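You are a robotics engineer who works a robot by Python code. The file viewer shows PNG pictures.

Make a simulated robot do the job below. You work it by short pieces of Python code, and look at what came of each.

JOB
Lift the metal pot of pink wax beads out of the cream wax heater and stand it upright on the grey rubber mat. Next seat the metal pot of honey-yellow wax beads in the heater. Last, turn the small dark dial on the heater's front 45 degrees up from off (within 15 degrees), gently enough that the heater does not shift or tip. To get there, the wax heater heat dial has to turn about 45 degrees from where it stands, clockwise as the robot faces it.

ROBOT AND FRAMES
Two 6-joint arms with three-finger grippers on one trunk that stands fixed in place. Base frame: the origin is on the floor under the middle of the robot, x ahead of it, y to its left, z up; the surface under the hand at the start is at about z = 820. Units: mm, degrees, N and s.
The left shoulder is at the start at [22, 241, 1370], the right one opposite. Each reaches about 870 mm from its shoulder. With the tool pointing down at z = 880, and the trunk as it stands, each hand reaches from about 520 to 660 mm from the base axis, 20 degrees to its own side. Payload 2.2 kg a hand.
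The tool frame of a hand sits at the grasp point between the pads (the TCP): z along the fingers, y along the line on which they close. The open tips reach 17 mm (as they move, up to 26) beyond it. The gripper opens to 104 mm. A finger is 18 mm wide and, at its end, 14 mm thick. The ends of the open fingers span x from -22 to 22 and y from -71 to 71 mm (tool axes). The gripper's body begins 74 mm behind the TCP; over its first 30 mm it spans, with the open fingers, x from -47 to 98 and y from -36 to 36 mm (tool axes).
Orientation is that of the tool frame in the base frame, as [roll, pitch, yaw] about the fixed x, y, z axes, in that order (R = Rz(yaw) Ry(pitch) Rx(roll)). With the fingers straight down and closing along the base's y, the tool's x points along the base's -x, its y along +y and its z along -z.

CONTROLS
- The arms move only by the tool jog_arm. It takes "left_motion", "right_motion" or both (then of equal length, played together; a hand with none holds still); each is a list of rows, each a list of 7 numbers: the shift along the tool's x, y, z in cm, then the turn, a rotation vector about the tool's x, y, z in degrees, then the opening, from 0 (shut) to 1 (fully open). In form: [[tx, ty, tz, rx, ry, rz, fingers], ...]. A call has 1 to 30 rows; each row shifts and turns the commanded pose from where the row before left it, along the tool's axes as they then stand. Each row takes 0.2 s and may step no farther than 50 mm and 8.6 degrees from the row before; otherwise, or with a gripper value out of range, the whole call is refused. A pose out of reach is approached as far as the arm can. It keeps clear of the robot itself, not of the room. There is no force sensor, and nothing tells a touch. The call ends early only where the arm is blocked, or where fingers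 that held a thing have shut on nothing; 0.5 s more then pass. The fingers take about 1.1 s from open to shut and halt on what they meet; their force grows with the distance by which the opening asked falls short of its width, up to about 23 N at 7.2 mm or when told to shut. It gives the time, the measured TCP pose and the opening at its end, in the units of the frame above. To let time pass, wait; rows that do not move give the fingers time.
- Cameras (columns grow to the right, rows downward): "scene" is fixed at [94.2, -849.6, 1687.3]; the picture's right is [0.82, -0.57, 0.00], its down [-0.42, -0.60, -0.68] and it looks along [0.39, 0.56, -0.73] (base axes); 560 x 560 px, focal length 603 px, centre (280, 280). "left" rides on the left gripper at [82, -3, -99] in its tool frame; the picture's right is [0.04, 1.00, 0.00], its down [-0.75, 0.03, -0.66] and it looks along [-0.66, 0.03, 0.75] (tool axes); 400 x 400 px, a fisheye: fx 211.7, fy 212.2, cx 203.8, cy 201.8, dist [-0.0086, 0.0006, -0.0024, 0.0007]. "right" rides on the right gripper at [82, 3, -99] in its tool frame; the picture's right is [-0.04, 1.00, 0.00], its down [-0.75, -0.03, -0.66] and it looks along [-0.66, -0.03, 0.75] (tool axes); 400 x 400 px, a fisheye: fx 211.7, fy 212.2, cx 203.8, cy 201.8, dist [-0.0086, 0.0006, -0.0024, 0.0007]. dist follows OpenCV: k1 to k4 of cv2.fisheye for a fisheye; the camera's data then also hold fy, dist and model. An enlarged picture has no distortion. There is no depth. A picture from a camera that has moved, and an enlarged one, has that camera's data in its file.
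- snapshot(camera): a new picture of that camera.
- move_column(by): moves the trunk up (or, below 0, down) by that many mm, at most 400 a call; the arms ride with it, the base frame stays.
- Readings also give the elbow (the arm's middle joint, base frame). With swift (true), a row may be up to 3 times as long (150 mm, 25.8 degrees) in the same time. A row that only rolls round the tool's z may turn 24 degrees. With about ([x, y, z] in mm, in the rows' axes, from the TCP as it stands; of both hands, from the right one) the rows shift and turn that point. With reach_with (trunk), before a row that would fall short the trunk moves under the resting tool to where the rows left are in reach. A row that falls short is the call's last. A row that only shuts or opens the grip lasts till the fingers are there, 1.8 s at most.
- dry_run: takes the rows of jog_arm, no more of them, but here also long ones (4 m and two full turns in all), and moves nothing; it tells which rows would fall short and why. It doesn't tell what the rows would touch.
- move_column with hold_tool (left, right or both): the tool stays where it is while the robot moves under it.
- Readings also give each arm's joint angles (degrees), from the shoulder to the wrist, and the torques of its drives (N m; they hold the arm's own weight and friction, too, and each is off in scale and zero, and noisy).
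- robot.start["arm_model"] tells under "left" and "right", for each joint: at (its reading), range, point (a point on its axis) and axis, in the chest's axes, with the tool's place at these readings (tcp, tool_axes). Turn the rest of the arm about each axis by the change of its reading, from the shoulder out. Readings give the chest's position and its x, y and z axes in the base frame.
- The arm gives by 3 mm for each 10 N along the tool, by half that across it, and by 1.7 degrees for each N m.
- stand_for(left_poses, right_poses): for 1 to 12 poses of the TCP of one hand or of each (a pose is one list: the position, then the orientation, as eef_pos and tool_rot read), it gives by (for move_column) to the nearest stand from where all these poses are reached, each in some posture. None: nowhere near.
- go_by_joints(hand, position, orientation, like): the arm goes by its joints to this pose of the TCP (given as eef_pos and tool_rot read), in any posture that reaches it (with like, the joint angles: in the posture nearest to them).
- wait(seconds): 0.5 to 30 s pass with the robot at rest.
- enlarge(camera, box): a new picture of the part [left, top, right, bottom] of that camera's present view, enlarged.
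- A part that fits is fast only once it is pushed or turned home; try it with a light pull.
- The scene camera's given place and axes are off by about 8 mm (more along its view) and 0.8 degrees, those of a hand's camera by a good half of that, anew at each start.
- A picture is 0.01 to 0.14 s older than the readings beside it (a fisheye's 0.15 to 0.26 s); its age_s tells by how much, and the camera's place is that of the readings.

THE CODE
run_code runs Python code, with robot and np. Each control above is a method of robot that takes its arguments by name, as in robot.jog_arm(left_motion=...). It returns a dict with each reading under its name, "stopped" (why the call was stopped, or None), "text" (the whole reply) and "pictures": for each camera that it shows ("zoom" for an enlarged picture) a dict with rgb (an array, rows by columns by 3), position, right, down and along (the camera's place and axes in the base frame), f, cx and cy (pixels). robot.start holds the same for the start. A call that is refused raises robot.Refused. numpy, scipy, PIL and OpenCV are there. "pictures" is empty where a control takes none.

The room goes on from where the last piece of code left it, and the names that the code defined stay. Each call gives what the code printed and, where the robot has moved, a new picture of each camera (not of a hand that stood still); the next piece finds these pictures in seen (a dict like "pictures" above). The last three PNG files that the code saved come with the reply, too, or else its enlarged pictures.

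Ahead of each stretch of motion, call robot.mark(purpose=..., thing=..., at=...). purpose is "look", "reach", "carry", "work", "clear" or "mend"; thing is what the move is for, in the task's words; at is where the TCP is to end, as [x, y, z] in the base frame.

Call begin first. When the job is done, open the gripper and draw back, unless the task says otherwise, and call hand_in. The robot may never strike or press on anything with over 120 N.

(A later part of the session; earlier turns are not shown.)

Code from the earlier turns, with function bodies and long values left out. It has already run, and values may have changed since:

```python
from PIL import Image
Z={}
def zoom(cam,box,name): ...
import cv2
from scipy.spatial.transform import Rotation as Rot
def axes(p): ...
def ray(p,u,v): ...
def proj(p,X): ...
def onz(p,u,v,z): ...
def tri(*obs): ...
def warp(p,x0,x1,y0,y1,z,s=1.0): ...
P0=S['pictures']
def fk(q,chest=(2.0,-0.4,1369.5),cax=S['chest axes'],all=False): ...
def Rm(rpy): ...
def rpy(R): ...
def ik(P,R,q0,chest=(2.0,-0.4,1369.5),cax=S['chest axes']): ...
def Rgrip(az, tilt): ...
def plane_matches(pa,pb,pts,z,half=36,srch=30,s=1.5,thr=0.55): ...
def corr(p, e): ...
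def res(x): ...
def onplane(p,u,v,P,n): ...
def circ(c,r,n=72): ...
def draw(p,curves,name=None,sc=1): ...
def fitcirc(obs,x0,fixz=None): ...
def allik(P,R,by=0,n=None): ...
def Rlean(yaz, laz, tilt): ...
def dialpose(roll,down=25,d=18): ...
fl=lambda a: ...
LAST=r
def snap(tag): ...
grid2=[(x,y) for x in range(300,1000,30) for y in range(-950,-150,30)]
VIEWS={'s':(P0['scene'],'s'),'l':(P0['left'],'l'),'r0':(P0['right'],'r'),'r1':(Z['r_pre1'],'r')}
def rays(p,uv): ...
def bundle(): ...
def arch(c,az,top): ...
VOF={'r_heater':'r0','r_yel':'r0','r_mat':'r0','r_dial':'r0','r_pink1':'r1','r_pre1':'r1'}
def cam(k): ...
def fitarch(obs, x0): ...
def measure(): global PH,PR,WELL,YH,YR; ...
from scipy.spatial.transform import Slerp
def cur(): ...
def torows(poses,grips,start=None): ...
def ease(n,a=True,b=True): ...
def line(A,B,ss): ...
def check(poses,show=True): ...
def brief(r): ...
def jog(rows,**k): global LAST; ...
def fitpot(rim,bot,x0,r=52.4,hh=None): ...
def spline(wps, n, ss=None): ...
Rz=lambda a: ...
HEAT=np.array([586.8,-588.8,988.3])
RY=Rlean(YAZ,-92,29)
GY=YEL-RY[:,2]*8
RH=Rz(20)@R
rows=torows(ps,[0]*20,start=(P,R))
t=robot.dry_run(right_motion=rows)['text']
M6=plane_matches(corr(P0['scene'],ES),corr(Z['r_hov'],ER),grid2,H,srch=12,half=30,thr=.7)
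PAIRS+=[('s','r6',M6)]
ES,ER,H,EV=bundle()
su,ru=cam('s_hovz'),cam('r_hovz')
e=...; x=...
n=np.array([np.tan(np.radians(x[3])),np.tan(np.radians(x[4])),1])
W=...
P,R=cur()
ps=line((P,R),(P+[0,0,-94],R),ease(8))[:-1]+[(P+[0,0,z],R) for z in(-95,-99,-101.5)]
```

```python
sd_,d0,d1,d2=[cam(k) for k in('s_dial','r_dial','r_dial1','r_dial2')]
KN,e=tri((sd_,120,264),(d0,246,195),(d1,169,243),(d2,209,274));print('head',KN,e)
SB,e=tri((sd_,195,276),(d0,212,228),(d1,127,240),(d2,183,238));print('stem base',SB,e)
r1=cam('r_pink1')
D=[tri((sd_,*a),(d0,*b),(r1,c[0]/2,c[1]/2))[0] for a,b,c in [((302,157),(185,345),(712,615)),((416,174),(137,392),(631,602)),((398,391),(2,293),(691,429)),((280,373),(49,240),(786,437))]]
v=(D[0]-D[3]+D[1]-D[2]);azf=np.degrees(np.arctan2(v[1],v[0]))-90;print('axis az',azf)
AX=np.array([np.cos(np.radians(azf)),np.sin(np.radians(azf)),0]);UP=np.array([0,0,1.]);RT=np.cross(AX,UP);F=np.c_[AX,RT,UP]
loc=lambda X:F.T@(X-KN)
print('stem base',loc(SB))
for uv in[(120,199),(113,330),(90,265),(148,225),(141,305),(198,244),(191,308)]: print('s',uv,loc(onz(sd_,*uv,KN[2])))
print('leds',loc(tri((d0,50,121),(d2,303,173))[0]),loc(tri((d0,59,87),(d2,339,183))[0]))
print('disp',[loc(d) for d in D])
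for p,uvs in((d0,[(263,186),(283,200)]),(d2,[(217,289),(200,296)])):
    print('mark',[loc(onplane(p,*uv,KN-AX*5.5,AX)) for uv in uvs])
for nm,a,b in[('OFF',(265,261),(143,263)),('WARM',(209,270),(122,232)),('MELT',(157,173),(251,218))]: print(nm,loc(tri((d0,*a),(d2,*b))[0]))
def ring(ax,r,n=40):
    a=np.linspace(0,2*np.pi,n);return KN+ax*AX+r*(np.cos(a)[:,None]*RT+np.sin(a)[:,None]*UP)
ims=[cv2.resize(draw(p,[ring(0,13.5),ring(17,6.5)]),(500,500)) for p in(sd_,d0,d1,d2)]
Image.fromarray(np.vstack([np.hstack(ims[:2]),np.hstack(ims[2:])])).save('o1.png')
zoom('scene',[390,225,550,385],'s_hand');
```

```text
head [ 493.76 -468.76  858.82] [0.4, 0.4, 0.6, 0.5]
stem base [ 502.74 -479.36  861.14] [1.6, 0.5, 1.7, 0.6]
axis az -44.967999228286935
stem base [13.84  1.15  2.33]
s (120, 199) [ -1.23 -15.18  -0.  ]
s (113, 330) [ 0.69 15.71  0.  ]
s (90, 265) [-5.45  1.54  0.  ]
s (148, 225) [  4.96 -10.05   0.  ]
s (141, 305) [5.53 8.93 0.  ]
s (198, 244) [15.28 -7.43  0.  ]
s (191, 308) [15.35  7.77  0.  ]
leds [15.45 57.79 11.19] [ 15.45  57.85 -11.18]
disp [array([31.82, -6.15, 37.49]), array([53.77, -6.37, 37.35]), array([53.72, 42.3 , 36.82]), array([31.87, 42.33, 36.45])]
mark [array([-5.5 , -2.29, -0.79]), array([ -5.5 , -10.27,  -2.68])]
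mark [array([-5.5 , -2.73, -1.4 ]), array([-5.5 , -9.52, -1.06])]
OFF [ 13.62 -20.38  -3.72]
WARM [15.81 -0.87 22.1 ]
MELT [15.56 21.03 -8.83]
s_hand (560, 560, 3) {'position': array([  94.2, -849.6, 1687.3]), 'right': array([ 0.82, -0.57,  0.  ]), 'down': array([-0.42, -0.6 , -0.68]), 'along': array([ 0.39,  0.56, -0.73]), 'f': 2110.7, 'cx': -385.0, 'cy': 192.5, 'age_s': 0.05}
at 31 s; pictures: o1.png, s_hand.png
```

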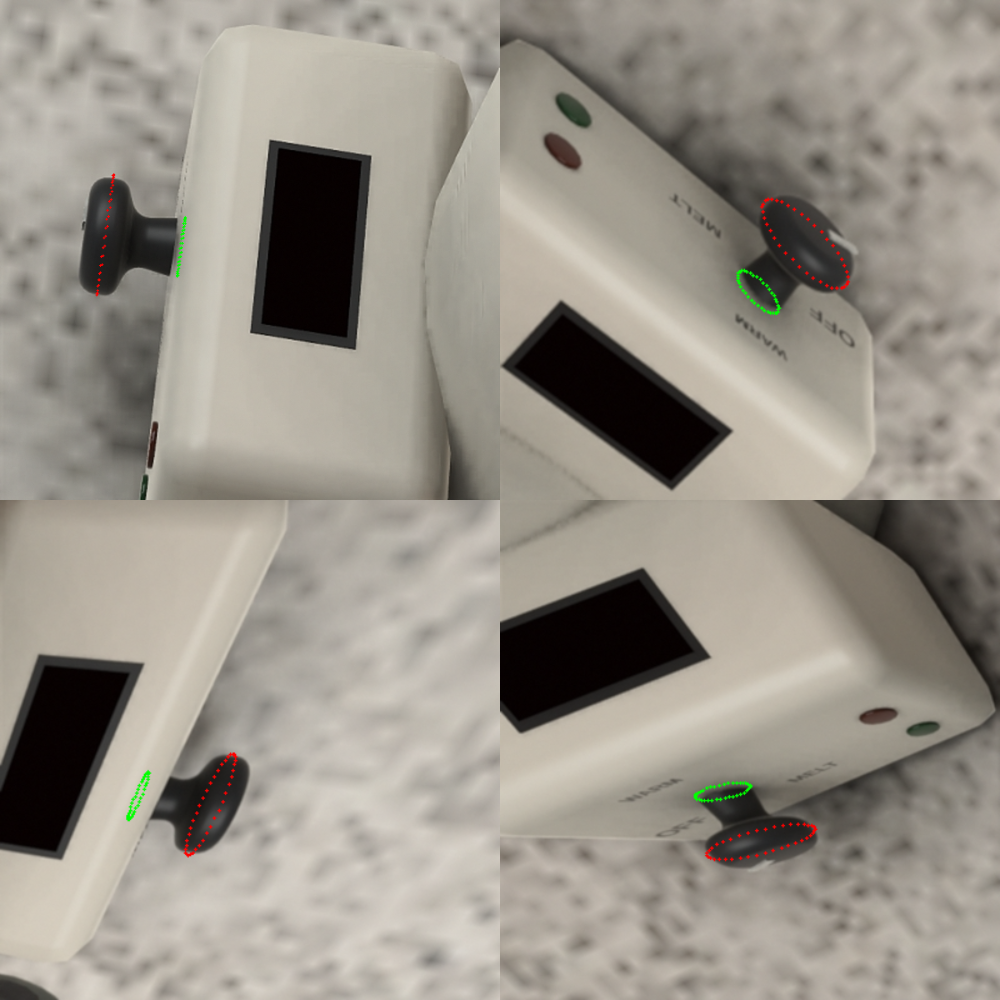

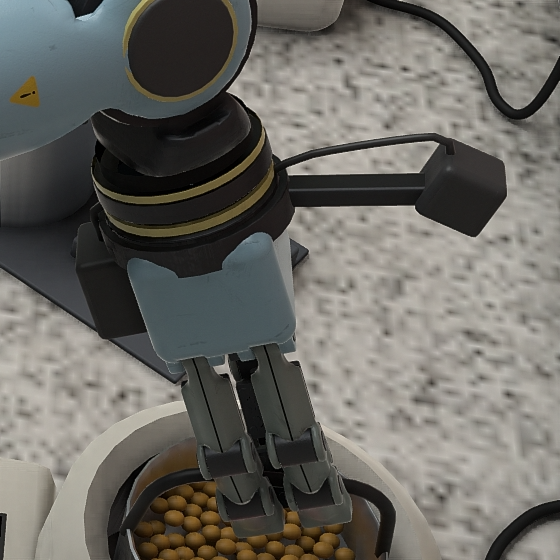

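```python
def dialpose(roll,down=18,d=19.5,back=0):
    R=Rot.from_rotvec(AX*np.radians(roll)).as_matrix()@Rlean(225,-45,90-down);return KN-R[:,2]*d-AX*back,R
def hand_pts(op):
    h=op/2;pts=[]
    for z,e in((26,14),(0,20),(-35,28),(-74,16)):
        pts+=[(x,y,z) for x in(-22,22) for y in(h,h+e)]+[(x,y,z) for x in(-9,9) for y in(-h,-h-e)]
    pts+=[(x,y,z) for x in(-47,) for y in(-22,22) for z in(-74,-125)]+[(x,y,z) for x in(70,105) for y in(-18,18) for z in(-85,-125)]
    return np.array(pts,float)
def clearance(P,R,op):
    X=P+hand_pts(op)@R.T;L=(X-KN)@F
    box=np.linalg.norm(np.maximum(0,np.maximum([15.4,-40,-40]-L,L-[80,78,38])),axis=1).min()
    rr=np.linalg.norm(X[:,:2]-HEAT[:2],axis=1);body=np.hypot(np.maximum(0,rr-92),np.maximum(0,X[:,2]-946)).min()
    return np.array([X[:,2].min()-820.5,box,body])
P,R=cur();back=P-R[:,2]*55
ps1=line((P,R),(back,R),ease(4))
PD,RD=dialpose(-30,back=35)
sl=Slerp([0,1],Rot.from_matrix([R,RD]))
ps2=spline([(back,R),(np.array([520,-502,1030]),sl(.2).as_matrix()),(np.array([458,-435,955]),sl(.62).as_matrix()),(PD+[-4,4,22],sl(.95).as_matrix()),(PD,RD)],16)
check(ps1+ps2+[dialpose(a) for a in(-30,-15,0,15)]+[dialpose(15,back=50)])
for p_ in ps2+[dialpose(a) for a in(-30,-15,0,15,17)]: print(p_[0],clearance(*p_,42))
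rows1=[[0,0,0,0,0,0,.40]]+torows(ps1,[.40]*4);rows2=torows(ps2,[.40]*16,start=(back,R))
print(max(np.linalg.norm(r[:3]) for r in rows2),max(np.linalg.norm(r[3:6]) for r in rows2))
t=robot.dry_run(right_motion=rows1+rows2+torows([dialpose(a) for a in(-30,-15,0,15)]+[dialpose(15,back=50)],[.4]*5,start=(PD,RD)))['text'];print(t)
```

```text
[ 585.22 -581.59  995.55] [  42.27   26.18    0.     54.74   -4.77  -83.18 -151.62] 0.0 dq 1.7
[ 582.39 -572.63 1012.58] [  41.39   26.21    0.     59.56   -4.53  -87.22 -151.64] 0.0 dq 4.8
[ 579.55 -563.68 1029.6 ] [  40.87   26.17    0.     63.8    -4.46  -91.01 -151.71] 0.0 dq 4.2
[ 578.37 -559.97 1036.65] [  40.75   26.13    0.     65.42   -4.47  -92.52 -151.77] 0.0 dq 1.6
[ 575.98 -557.65 1036.64] [  39.95   26.11    0.     66.78   -4.52  -92.96 -151.58] 0.0 dq 1.4
[ 568.96 -550.83 1036.47] [  37.65   26.01    0.     70.62   -4.78  -94.13 -151.04] 0.0 dq 3.8
[ 557.75 -539.88 1035.79] [  34.14   25.71    0.     76.31   -5.53  -95.63 -150.27] 0.0 dq 5.7
[ 543.11 -525.43 1034.18] [  29.74   25.04    0.     83.12   -7.24  -96.96 -149.46] 0.0 dq 6.8
[ 526.16 -508.35 1031.31] [  24.75   23.7     0.     90.29  -10.4   -97.55 -148.95] 0.0 dq 7.2
[ 508.12 -489.78 1025.16] [  19.35   21.39    0.     96.9   -15.36  -96.68 -148.94] 0.0 dq 6.6
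[ 490.12 -471.41 1011.37] [  13.65   18.05    0.    101.73  -21.71  -93.53 -148.97] 0.0 dq 6.4
[ 474.05 -454.63  992.51] [   8.09   13.95    0.    104.36  -29.11  -88.03 -148.67] 0.0 dq 7.4
[ 462.11 -441.09  970.6 ] [   3.2     9.78    0.    104.4   -37.11  -80.46 -147.23] 0.0 dq 8.0
[ 457.22 -433.17  948.07] [  -0.22    6.58    0.    101.58  -45.39  -71.86 -143.84] 0.0 dq 8.6
[ 455.49 -428.83  927.41] [  -2.33    4.54    0.     97.29  -53.81  -64.23 -138.59] 0.0 dq 8.4
[ 454.48 -426.1   908.34] [  -3.4     3.35    0.     92.39  -62.07  -58.54 -132.13] 0.0 dq 8.3
[ 454.04 -424.85  891.01] [  -3.6     2.76    0.     87.44  -69.33  -54.91 -125.53] 0.0 dq 7.3
[ 455.05 -425.77  876.43] [  -3.06    2.67    0.     82.97  -74.39  -52.97 -120.16] 0.0 dq 5.4
[ 457.22 -427.93  867.2 ] [  -2.28    2.85    0.     79.83  -77.08  -52.06 -116.89] 0.0 dq 3.3
[ 458.01 -428.78  864.03] [  -1.98    2.92    0.     78.74  -77.93  -51.8  -115.79] 0.0 dq 1.1
[ 482.77 -453.51  864.03] [   2.41    5.82    0.     73.58  -75.62  -50.63 -115.12] 0.0 dq 5.2
[ 481.75 -454.54  864.64] [  -0.07    7.68    0.     77.41  -70.46  -46.5  -104.04] 0.0 dq 11.1
[ 480.64 -455.64  864.84] [ -2.36   9.7    0.    79.91 -67.3  -41.95 -90.74] 0.0 dq 13.3
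[ 479.54 -456.75  864.64] [ -4.34  11.64   0.    81.   -67.23 -37.06 -74.48] 0.0 dq 16.3
[ 444.17 -421.41  864.64] [-10.42   7.44   0.    87.78 -71.01 -38.66 -74.85] 0.0 dq 6.8
[ 575.98 -557.65 1036.64] [181.44 114.45  55.94]
[ 568.96 -550.83 1036.47] [181.18 110.8   55.68]
[ 557.75 -539.88 1035.79] [180.37 106.08  54.87]
[ 543.11 -525.43 1034.18] [178.58 102.27  53.08]
[ 526.16 -508.35 1031.31] [175.53  99.21  50.83]
[ 508.12 -489.78 1025.16] [169.25  92.94  54.01]
[ 490.12 -471.41 1011.37] [155.44  79.34  59.42]
[ 474.05 -454.63  992.51] [136.69  66.29  67.26]
[ 462.11 -441.09  970.6 ] [115.07  58.23  73.95]
[ 457.22 -433.17  948.07] [93.05 50.45 76.74]
[ 455.49 -428.83  927.41] [73.07 45.36 80.32]
[ 454.48 -426.1   908.34] [54.73 46.13 83.58]
[ 454.04 -424.85  891.01] [38.01 44.54 85.49]
[ 455.05 -425.77  876.43] [23.82 41.36 84.61]
[ 457.22 -427.93  867.2 ] [14.78 38.52 81.79]
[ 458.01 -428.78  864.03] [11.67 37.43 80.71]
[ 482.77 -453.51  864.03] [11.67  2.43 45.71]
[ 481.75 -454.54  864.64] [17.34  2.43 45.75]
[ 480.64 -455.64  864.84] [15.39  2.43 45.71]
[ 479.54 -456.75  864.64] [ 7.11  2.43 45.83]
[ 479.4  -456.89  864.58] [ 6.15  2.43 45.85]
2.9926259235195936 5.691081922810391
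every row is in reach
at 31 s; pictures: scene
```

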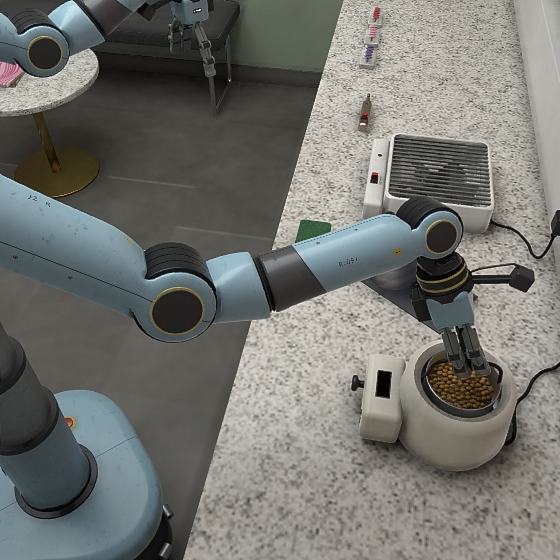

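```python
PD,RD=dialpose(-32,back=35);PD=PD+[0,0,2]
sl=Slerp([0,1],Rot.from_matrix([R,RD]))
robot.mark(purpose='clear',thing='metal pot of honey-yellow wax beads',at=fl(back))
jog(rows1)
if not LAST['stopped']:
    Pb,Rb=cur();Pb=(Pb+back)/2
    ps2=spline([(Pb,Rb),(np.array([520,-502,1030]),sl(.2).as_matrix()),(np.array([458,-435,955]),sl(.62).as_matrix()),(PD+[-4,4,22],sl(.95).as_matrix()),(PD,RD)],16)
    robot.mark(purpose='reach',thing='wax heater heat dial',at=fl(dialpose(-32)[0]))
    jog(torows(ps2,[.40]*16,start=(Pb,Rb)));print(PD,rpy(RD));snap('pre3')
    zoom('right',[140,90,270,220],'r_dial3');zoom('scene',[270,310,410,450],'s_dial3');zoom('scene',[340,310,530,500],'s_heater3')
```

```text
{'stopped': None, 'time_s': 32.4, 'right_eef_pos': [580.4, -559.4, 1037.3], 'right_tool_rot': [165.2, -25.2, -40.5], 'right_opening': 42.0, 'right_joint angles': [40.7, 26.1, 0.0, 65.5, -4.5, -92.5, -151.8], 'right_joint torques': [17.84, 7.53, 1.52, 7.03, -0.96, 0.49, -0.02], 'chest position': [2.9, 0.5, 1369.1]}
{'stopped': None, 'time_s': 35.8, 'right_eef_pos': [457.4, -429.7, 866.7], 'right_tool_rot': [116.3, -53.6, 13.5], 'right_opening': 42.0, 'right_joint angles': [-1.9, 2.8, 0.0, 78.8, -78.3, -52.4, -117.7], 'right_joint torques': [7.48, 2.79, 1.56, 8.22, -1.44, -0.08, -0.03], 'chest position': [2.9, 0.6, 1369.1]}
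[ 458.14 -428.65  865.92] [116.29 -53.77  13.51]
r_dial3 (400, 400, 3) {'position': array([ 448.5, -343.2,  961.4]), 'right': array([-0.62, -0.6 ,  0.5 ]), 'down': array([-0.78,  0.43, -0.45]), 'along': array([ 0.06, -0.67, -0.74]), 'f': 565.9, 'cx': 195.8, 'cy': 346.5, 'age_s': 0.237}
s_dial3 (560, 560, 3) {'position': array([  94.2, -849.6, 1687.3]), 'right': array([ 0.82, -0.57,  0.  ]), 'down': array([-0.42, -0.6 , -0.68]), 'along': array([ 0.39,  0.56, -0.73]), 'f': 2412.3, 'cx': 40.0, 'cy': -120.0, 'age_s': 0.039}
s_heater3 (560, 560, 3) {'position': array([  94.2, -849.6, 1687.3]), 'right': array([ 0.82, -0.57,  0.  ]), 'down': array([-0.42, -0.6 , -0.68]), 'along': array([ 0.39,  0.56, -0.73]), 'f': 1777.5, 'cx': -176.8, 'cy': -88.4, 'age_s': 0.039}
at 36 s; pictures: scene, right, r_dial3.png, s_dial3.png, s_heater3.png
```

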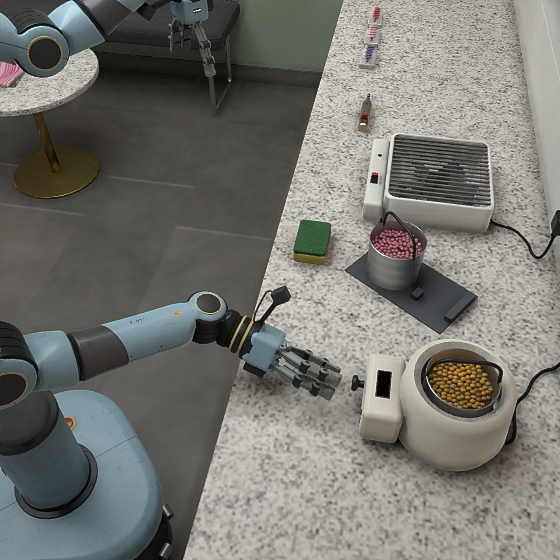

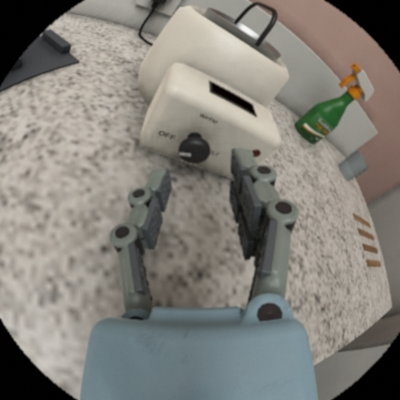

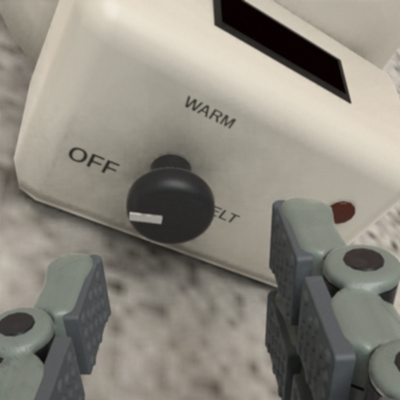

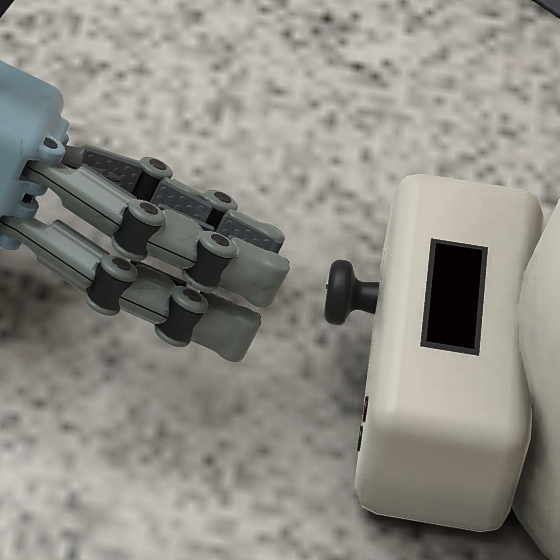

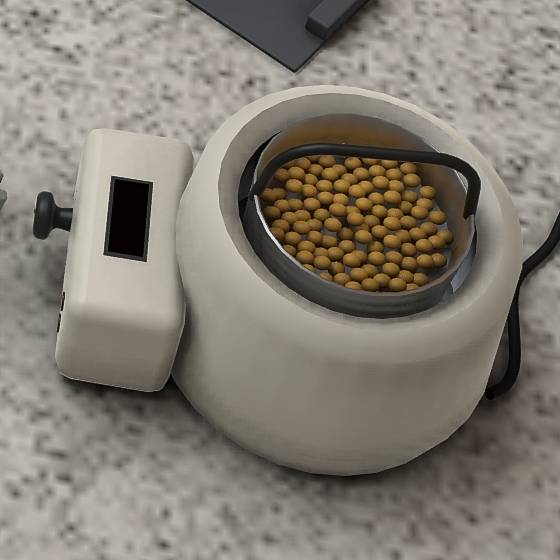

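```python
grid4=[(x,y) for x in range(250,800,22) for y in range(-800,-150,22)]
M7=plane_matches(corr(P0['scene'],ES),corr(Z['r_pre3'],ER),grid4,H,srch=12,half=27,thr=.7);print(len(M7),np.median([m[3][2:] for m in M7],0))
VIEWS['r7']=(Z['r_pre3'],'r');PAIRS+=[('s','r7',M7)];VOF['r_dial3']='r7';VOF['r_dial3b']='r7'
ES,ER,H,EV=bundle()
sd_,d0,d1,d2,d3,s3=[cam(k) for k in('s_dial','r_dial','r_dial1','r_dial2','r_dial3','s_dial3')]
KN,e=tri((sd_,120,264),(d0,246,195),(d1,169,243),(d2,209,274),(d3,170.5,205));print('head',KN,e)
print('disp',tri((sd_,280,373),(d0,49,240),(d3,351,104)),tri((sd_,302,157),(d0,185,345),(d3,214,26)))
P,R=cur();print('knob in tool',R.T@(KN-P),'want',RD.T@(KN-PD+[0,0,2]))
for nm,uv,xx in [('thumb tip near',(92,255),9),('thumb pad near',(100,260),9),('thumb pad far tip',(111,310),-9),('thumb pad near top',(79,318),9),('finger pad tip',(273,208),22),('finger pad top',(298,262),22),('finger pad far top',(288,318),4),('finger pad far tip',(270,255),4)]:
    print(nm,R.T@(onplane(d3,*uv,P+R[:,0]*xx,R[:,0])-P))
def boxpts(x0,x1,y0,y1,z0,z1):
    t=np.linspace(0,1,8);o=[]
    for a in(y0,y1):
        for b in(z0,z1): o+=[(x0+(x1-x0)*k,a,b) for k in t]
        for b in(x0,x1): o+=[(b,a,z0+(z1-z0)*k) for k in t]
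    return np.array(o)
def pads(P,R,op):
    h=op/2;return [P+boxpts(4,22,h,h,0,25)@R.T,P+boxpts(-22,-4,h,h,0,25)@R.T,P+boxpts(-9,9,-h,-h,0,25)@R.T]
a=draw(d3,pads(P,R,42)+[ring(0,13)],sc=2);b=cv2.resize(draw(s3,pads(P,R,42)+[ring(0,13)],sc=2),(800,800))
Image.fromarray(np.hstack([a,b])).save('o1.png')
zoom('right',[165,120,225,180],'r_dial3b')
def face(p,ax=-6,h=25,s=.1):
    g=np.arange(-h,h,s);U,V=np.meshgrid(g,-g);Xp=KN+ax*AX+U.reshape(-1,1)*RT+V.reshape(-1,1)*UP
    uv=proj(p,Xp).reshape(*U.shape,2).astype(np.float32);return cv2.remap(p['rgb'],uv[...,0]-.5,uv[...,1]-.5,cv2.INTER_CUBIC)
f0=face(cam('r_dial3b'));Image.fromarray(f0).save('f0.png')
```

```text
35 [-1.11  0.82]
[  1.87  -3.77   9.41  -0.31  -0.87  -0.59   1.92  -1.76   0.3    0.16   0.19   0.1    0.14  -3.2    1.92   0.01  -0.26  -0.04 819.16  -0.14  -0.17  -0.1
   0.02   0.01  -0.    -0.51  -1.8    0.21   0.1   -0.01   0.     0.35  -0.12   2.64  -0.03   0.1   -0.07  -0.81   0.45   0.04   0.25  -0.23  -0.04  -0.1
   0.17   0.07  -0.01  -0.03   0.03  -0.08  -0.07   0.18  -0.01  -0.03  -0.1    1.45   0.09  -0.54  -0.18   0.1    0.14   0.59   0.22  -2.13  -0.03   0.04
   0.09] 
sd [1.28 1.35 1.47 0.07 0.07 0.07 0.51 0.55 0.78 0.07 0.07 0.08 1.91 1.91 1.55 0.14 0.15 0.1  0.89] 0.06818270448732733
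head [ 494.04 -468.93  857.83] [0.5, 0.5, 0.7, 0.4, 0.3]
disp (array([ 486.36, -521.49,  894.56]), [0.2, 0.4, 0.3]) (array([ 521.21, -486.93,  894.42]), [0.2, 0.3, 0.5])
knob in tool [ 8.57 -3.13 53.64] want [10.16 -0.61 53.34]
thumb tip near [  9.   -22.69  27.4 ]
thumb pad near [  9.   -20.31  24.83]
thumb pad far tip [ -9.   -20.32  27.58]
thumb pad near top [  9.   -22.08   1.02]
finger pad tip [22.   22.81 23.84]
finger pad top [22.   25.32  0.11]
finger pad far top [ 4.   25.03  4.62]
finger pad far tip [ 4.   23.76 32.08]
r_dial3b (400, 400, 3) {'position': array([ 448.5, -343.2,  961.4]), 'right': array([-0.62, -0.6 ,  0.5 ]), 'down': array([-0.78,  0.43, -0.45]), 'along': array([ 0.06, -0.67, -0.74]), 'f': 1295.6, 'cx': 258.1, 'cy': 533.1, 'age_s': 0.237}
at 36 s; pictures: o1.png, r_dial3b.png, f0.png
```

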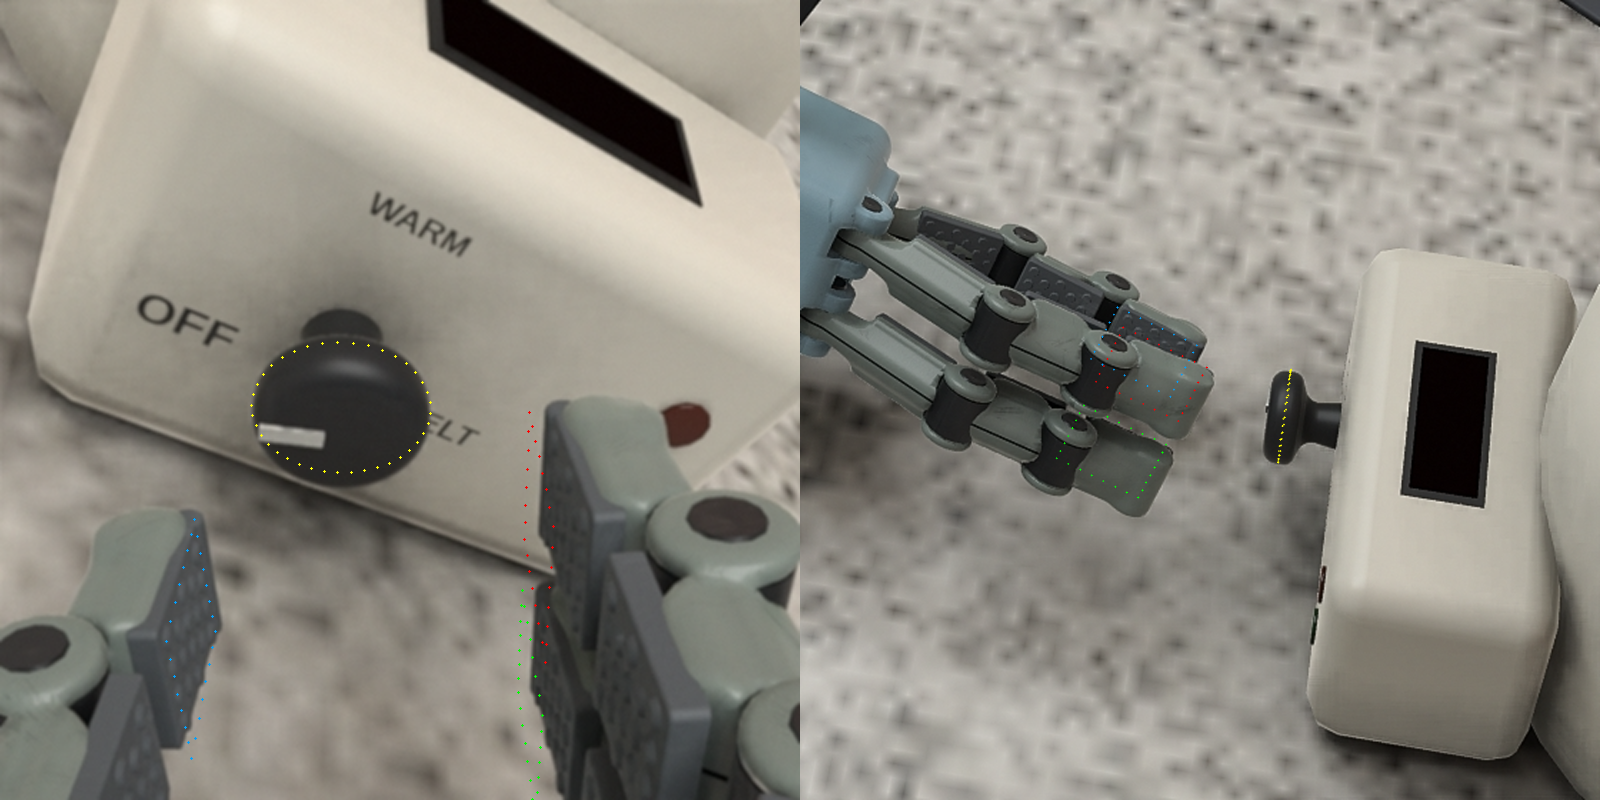

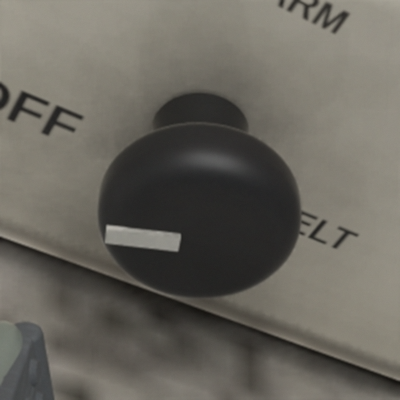

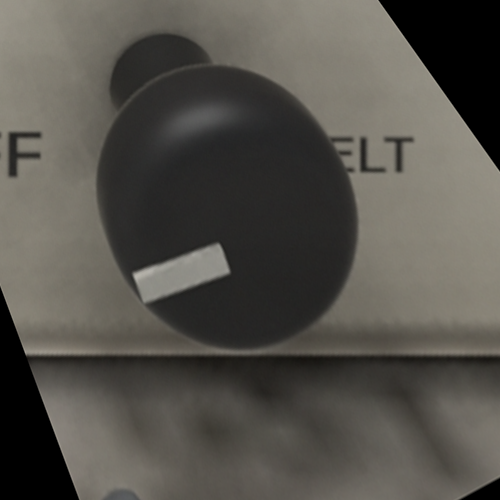

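```python
d=np.array([8.0,-4.2,34.0])/10;w=np.diff(np.r_[0,ease(5)])
jog([fl([*(d*k),0,0,0,g]) for k,g in zip(w,[.40,.40,.36,.36,.36])]);snap('d4')
zoom('right',[150,110,260,220],'r_dial4');zoom('scene',[315,345,395,425],'s_dial4')
M8=plane_matches(corr(P0['scene'],ES),corr(Z['r_d4'],ER),grid4,H,srch=12,half=27,thr=.7);print(len(M8),np.median([m[3][2:] for m in M8],0))
M78=plane_matches(corr(Z['r_pre3'],EV['r7']),corr(Z['r_d4'],ER),grid4,H,srch=12,half=27,thr=.85);print(len(M78))
VIEWS['r8']=(Z['r_d4'],'r');PAIRS+=[('s','r8',M8),('r7','r8',M78)];VOF['r_dial4']='r8'
ES,ER,H,EV=bundle()
P,R=cur();print('knob in tool',R.T@(KN-P),clearance(P,R,37))
op=LAST['right_opening']
a=draw(cam('r_dial4'),pads(P,R,op)+[ring(0,13)],sc=2);b=cv2.resize(draw(cam('s_dial4'),pads(P,R,op)+[ring(0,13)],sc=2),(800,800))
Image.fromarray(np.hstack([a,b])).save('o1.png')
```

```text
{'stopped': None, 'time_s': 37.2, 'right_eef_pos': [484.0, -452.4, 861.7], 'right_tool_rot': [116.3, -53.7, 13.6], 'right_opening': 37.0, 'right_joint angles': [3.0, 5.4, 0.0, 72.2, -77.0, -51.1, -115.9], 'right_joint torques': [8.9, 3.85, 1.52, 8.23, -1.43, -0.13, -0.01], 'chest position': [2.8, 0.6, 1369.1]}
r_dial4 (400, 400, 3) {'position': array([ 474.5, -367.7,  956.8]), 'right': array([-0.62, -0.6 ,  0.5 ]), 'down': array([-0.78,  0.43, -0.45]), 'along': array([ 0.06, -0.67, -0.74]), 'f': 701.7, 'cx': 195.2, 'cy': 335.6, 'age_s': 0.234}
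s_dial4 (560, 560, 3) {'position': array([  94.2, -849.6, 1687.3]), 'right': array([ 0.82, -0.57,  0.  ]), 'down': array([-0.42, -0.6 , -0.68]), 'along': array([ 0.39,  0.56, -0.73]), 'f': 4221.5, 'cx': -245.0, 'cy': -455.0, 'age_s': 0.036}
27 [ 1.94 -3.15]
165
[  1.84  -4.26   8.86  -0.33  -0.88  -0.62   1.6   -1.52  -0.55   0.15   0.22   0.08  -0.39  -3.36   1.24  -0.    -0.27  -0.07 820.14  -0.14  -0.12  -0.
   0.02  -0.01  -0.02  -0.57  -1.81   0.25   0.1   -0.02  -0.01   0.28  -0.11   2.66  -0.04   0.08  -0.07  -0.17   0.21   0.03   0.27  -0.22  -0.04  -0.01
   0.29  -0.03  -0.01  -0.02   0.04  -0.11  -0.07   0.23  -0.02  -0.05  -0.11   2.17   0.11  -0.47  -0.16   0.1    0.13   1.88  -0.35  -1.73  -0.03   0.01
   0.09  -0.62   2.04  -0.12  -0.     0.08   0.02] 
sd [1.19 1.3  1.2  0.06 0.06 0.06 0.44 0.53 0.73 0.06 0.06 0.07 1.9  1.88 1.48 0.14 0.15 0.09 0.89] 0.06939303975717337
knob in tool [ 0.36  1.87 19.63] [ 9.88  2.62 45.6 ]
at 37 s; pictures: scene, right, r_dial4.png, s_dial4.png, o1.png
```

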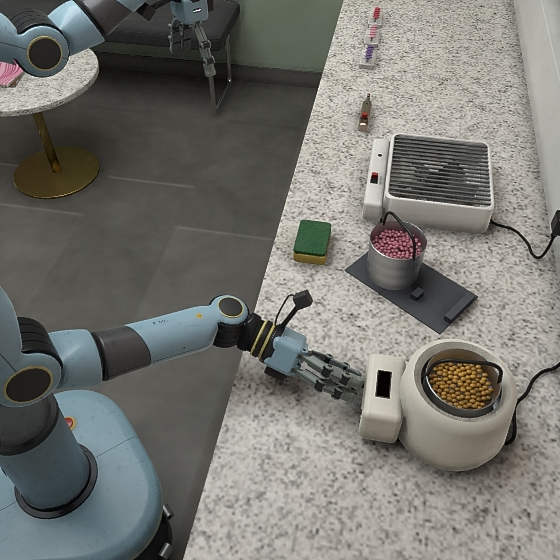

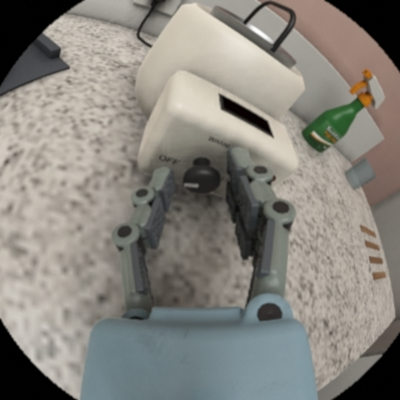

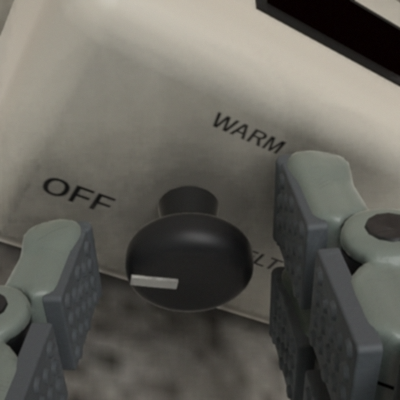

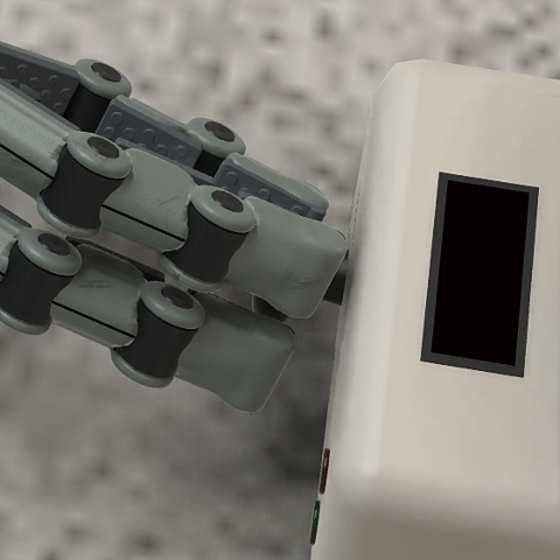

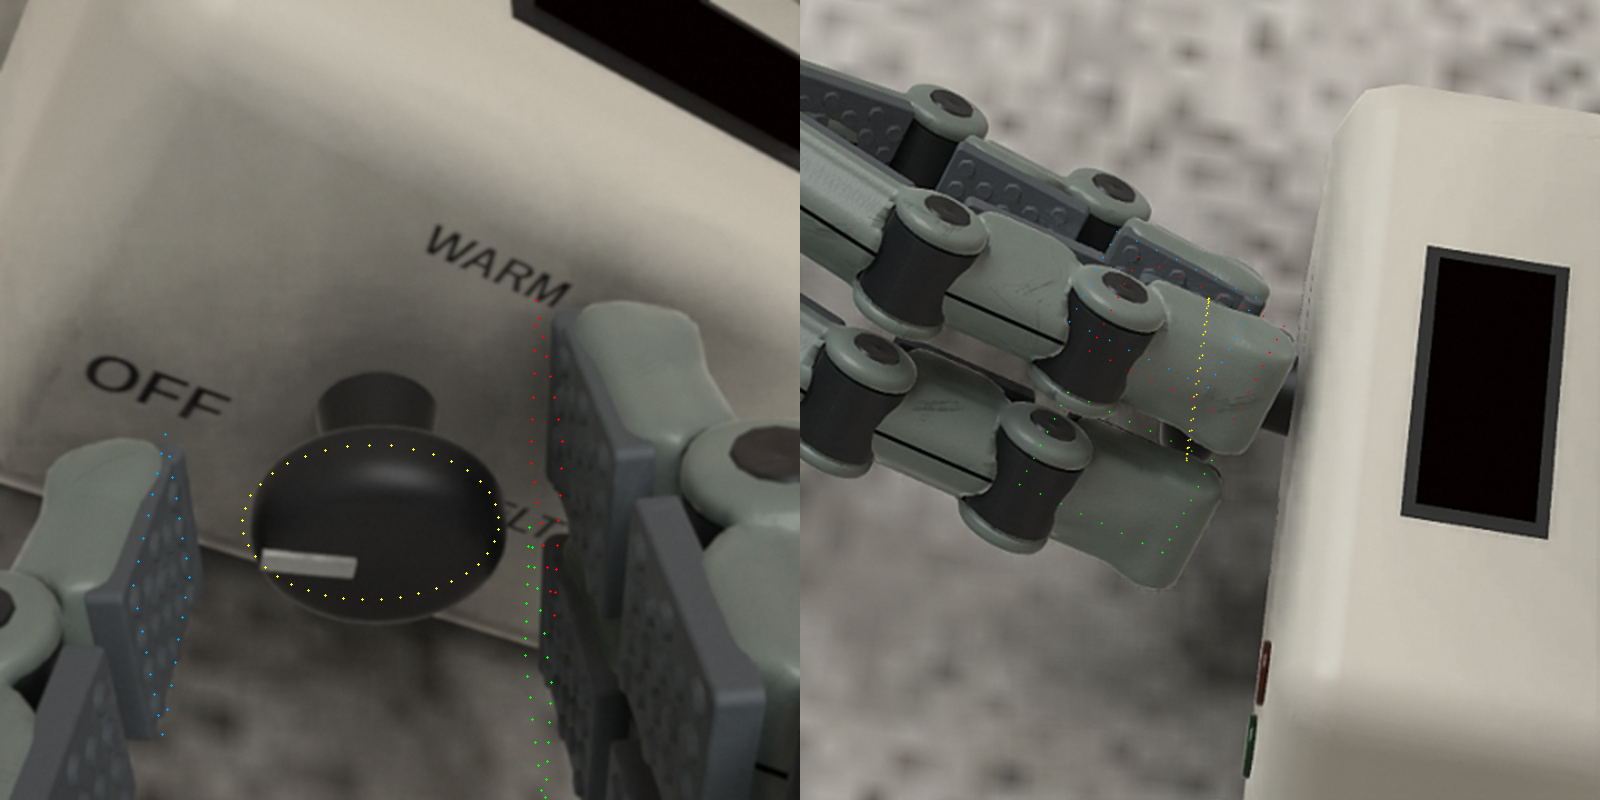

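```python
P,R=cur();a=R.T@AX;print(a)
robot.mark(purpose='work',thing='wax heater heat dial',at=fl(dialpose(13)[0]))
g=0.18
jog([[0,0,0,0,0,0,g]])
zoom('right',[150,110,260,220],'r_dial5')
if 19.5<LAST['right_opening']<29:
    w=np.diff(np.r_[0,ease(11)])*45.5
    jog([fl([0,0,0,*(a*k),g]) for k in w],about=[0.7,0.2,19.8])
    P2,R2=cur();print('turned',(Rot.from_matrix(R2@R.T).as_rotvec(degrees=True))@F,R2.T@(KN-P2),clearance(P2,R2,37))
    zoom('right',[150,110,260,220],'r_dial6');zoom('scene',[340,310,530,500],'s_heater6')
    Image.fromarray(np.hstack([f0,face(cam('r_dial5')),face(cam('r_dial6'))])).save('f1.png')
```

```text
[0.31 0.   0.95]
{'stopped': None, 'time_s': 38.3, 'right_eef_pos': [484.1, -454.1, 862.6], 'right_tool_rot': [116.3, -53.8, 13.5], 'right_opening': 24.8, 'right_joint angles': [3.1, 5.4, 0.0, 72.1, -77.0, -51.1, -115.7], 'right_joint torques': [9.23, 1.31, 1.49, 6.96, -1.19, 0.49, 0.03], 'chest position': [2.5, 0.1, 1369.1]}
r_dial5 (400, 400, 3) {'position': array([ 474.2, -367.8,  956.1]), 'right': array([-0.62, -0.6 ,  0.5 ]), 'down': array([-0.78,  0.43, -0.45]), 'along': array([ 0.06, -0.67, -0.74]), 'f': 701.7, 'cx': 195.2, 'cy': 335.6, 'age_s': 0.232}
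{'stopped': None, 'time_s': 40.9, 'right_eef_pos': [480.9, -456.6, 862.2], 'right_tool_rot': [-142.9, -67.9, -80.3], 'right_opening': 24.8, 'right_joint angles': [-3.6, 10.9, 0.0, 80.1, -68.1, -37.9, -75.9], 'right_joint torques': [8.2, 2.99, 1.51, 8.5, -1.28, 0.61, 0.04], 'chest position': [2.5, -0.5, 1369.9]}
turned [45.17  0.17 -0.36] [ 1.35  0.35 18.49] [ 6.14  2.01 44.97]
r_dial6 (400, 400, 3) {'position': array([ 413.3, -428. ,  968.4]), 'right': array([-0.69, -0.67, -0.26]), 'down': array([-0.5 ,  0.71, -0.49]), 'along': array([ 0.52, -0.21, -0.83]), 'f': 701.7, 'cx': 195.2, 'cy': 335.6, 'age_s': 0.244}
s_heater6 (560, 560, 3) {'position': array([  94.2, -849.6, 1687.3]), 'right': array([ 0.82, -0.57,  0.  ]), 'down': array([-0.42, -0.6 , -0.68]), 'along': array([ 0.39,  0.56, -0.73]), 'f': 1777.5, 'cx': -176.8, 'cy': -88.4, 'age_s': 0.046}
at 41 s; pictures: scene, right, r_dial6.png, s_heater6.png, f1.png
```

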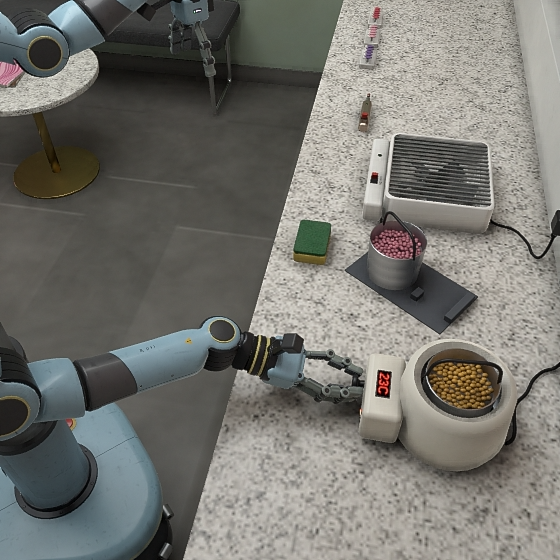

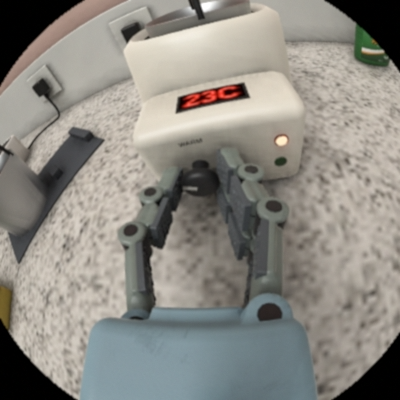

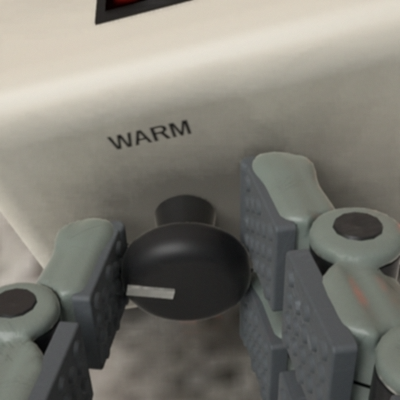

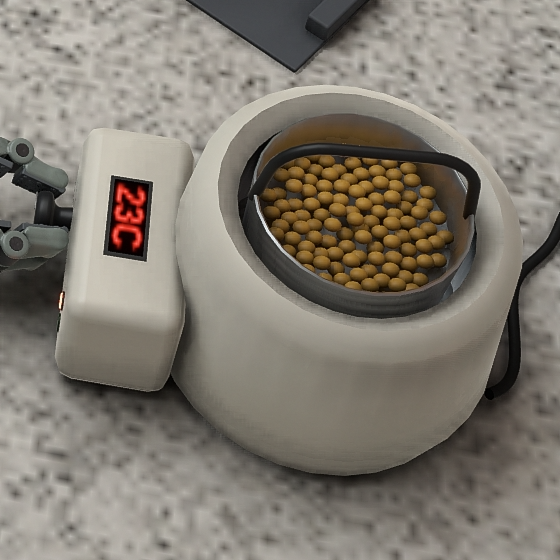

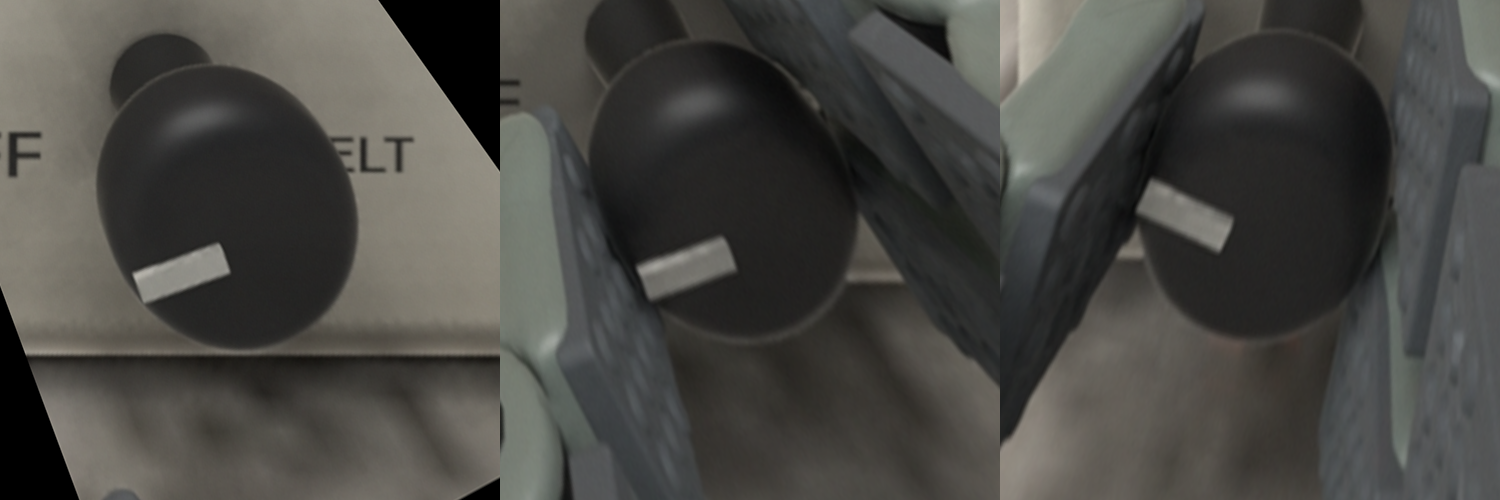

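```python
P,R=cur();end=P-AX*85+[0,0,85]
ps=spline([(P,R),(P-R[:,2]*22,R),(P-AX*55+[0,0,32],R),(end,R)],8);check(ps,False)
rows=[[0,0,0,0,0,0,.36]]+torows(ps,[.36,.36,.36,.4,.55,.7,.85,1])
t=robot.dry_run(right_motion=rows)['text'];print(t)
if t.startswith('every row'):
    robot.mark(purpose='clear',thing='wax heater heat dial',at=fl(end))
    jog(rows);snap('end')
    u,v=proj(cam('r_end'),KN)[0];zoom('right',[int(u-25),int(v-25),int(u+25),int(v+25)],'r_dial7')
    f7=face(cam('r_dial7'));Image.fromarray(np.hstack([f0,f7])).save('f1.png')
    a=robot.enlarge(camera='scene',box=[340,310,530,500])['pictures']['zoom']['rgb']
    Image.fromarray(np.hstack([a,np.clip(abs(a.astype(int)-Z['s_heater']['rgb'])*3,0,255).astype(np.uint8)])).save('cmp.png')
    Image.fromarray(np.clip(abs(Z['s_end']['rgb'].astype(int)-P0['scene']['rgb'])*3,0,255).astype(np.uint8)).save('diff.png')
```

```text
every row is in reach
{'stopped': None, 'time_s': 43.3, 'right_eef_pos': [419.0, -395.5, 947.3], 'right_tool_rot': [-142.1, -68.0, -81.0], 'right_opening': 103.6, 'right_joint angles': [-16.9, 4.4, 0.0, 108.6, -60.1, -45.6, -95.4], 'right_joint torques': [3.52, 2.61, 1.66, 8.39, -1.39, 0.62, 0.01], 'chest position': [2.4, 1.0, 1368.9]}
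r_dial7 (400, 400, 3) {'position': array([ 350.8, -366.8, 1052.6]), 'right': array([-0.69, -0.67, -0.27]), 'down': array([-0.5 ,  0.71, -0.5 ]), 'along': array([ 0.52, -0.21, -0.83]), 'f': 1492.2, 'cx': 95.0, 'cy': 467.8, 'age_s': 0.222}
at 43 s; pictures: scene, right, f1.png, cmp.png, diff.png
```

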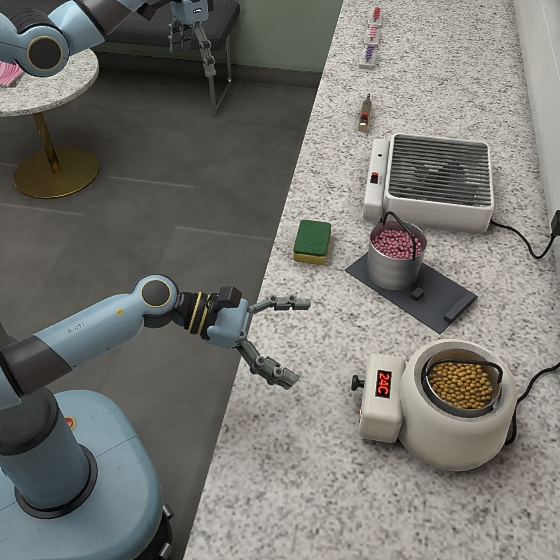

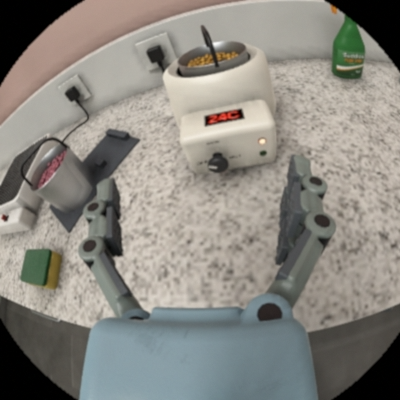

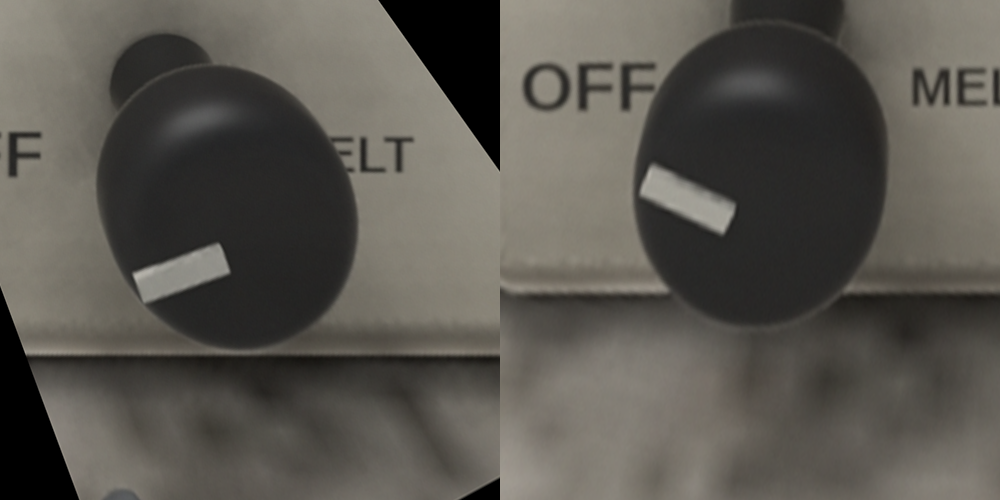

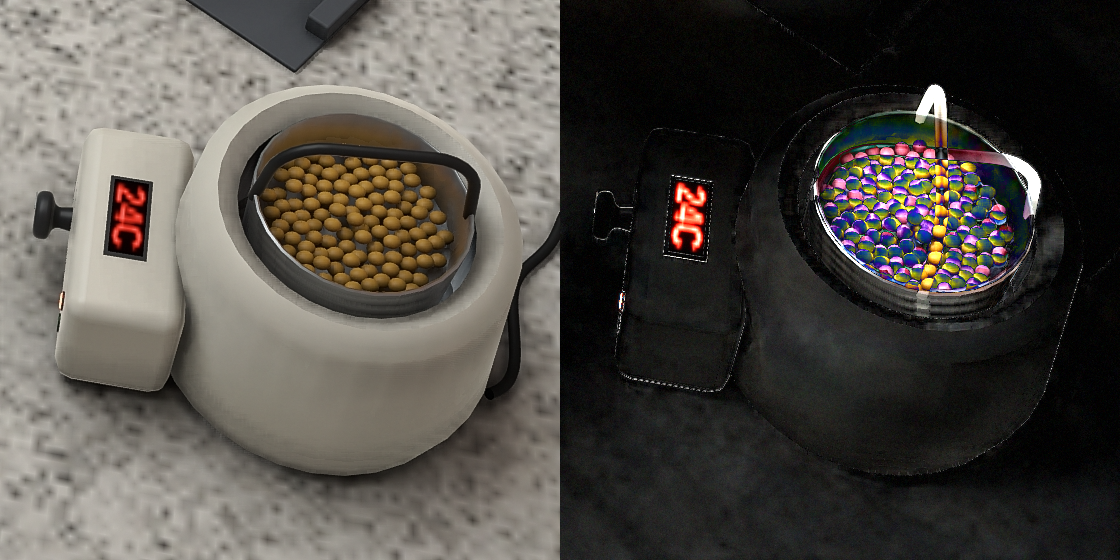

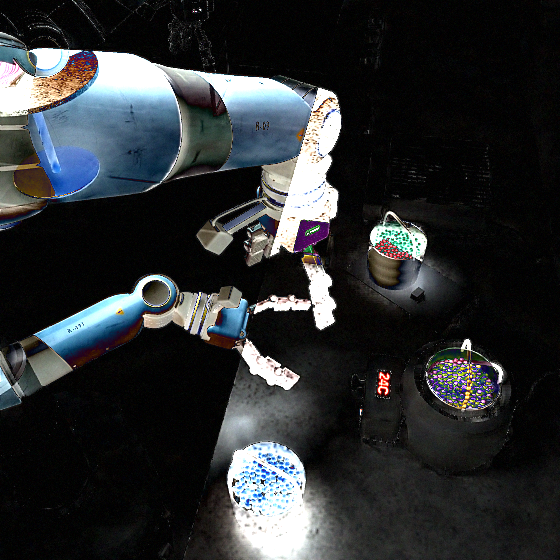

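Request:
hand_in()

```text
Handed in.
```

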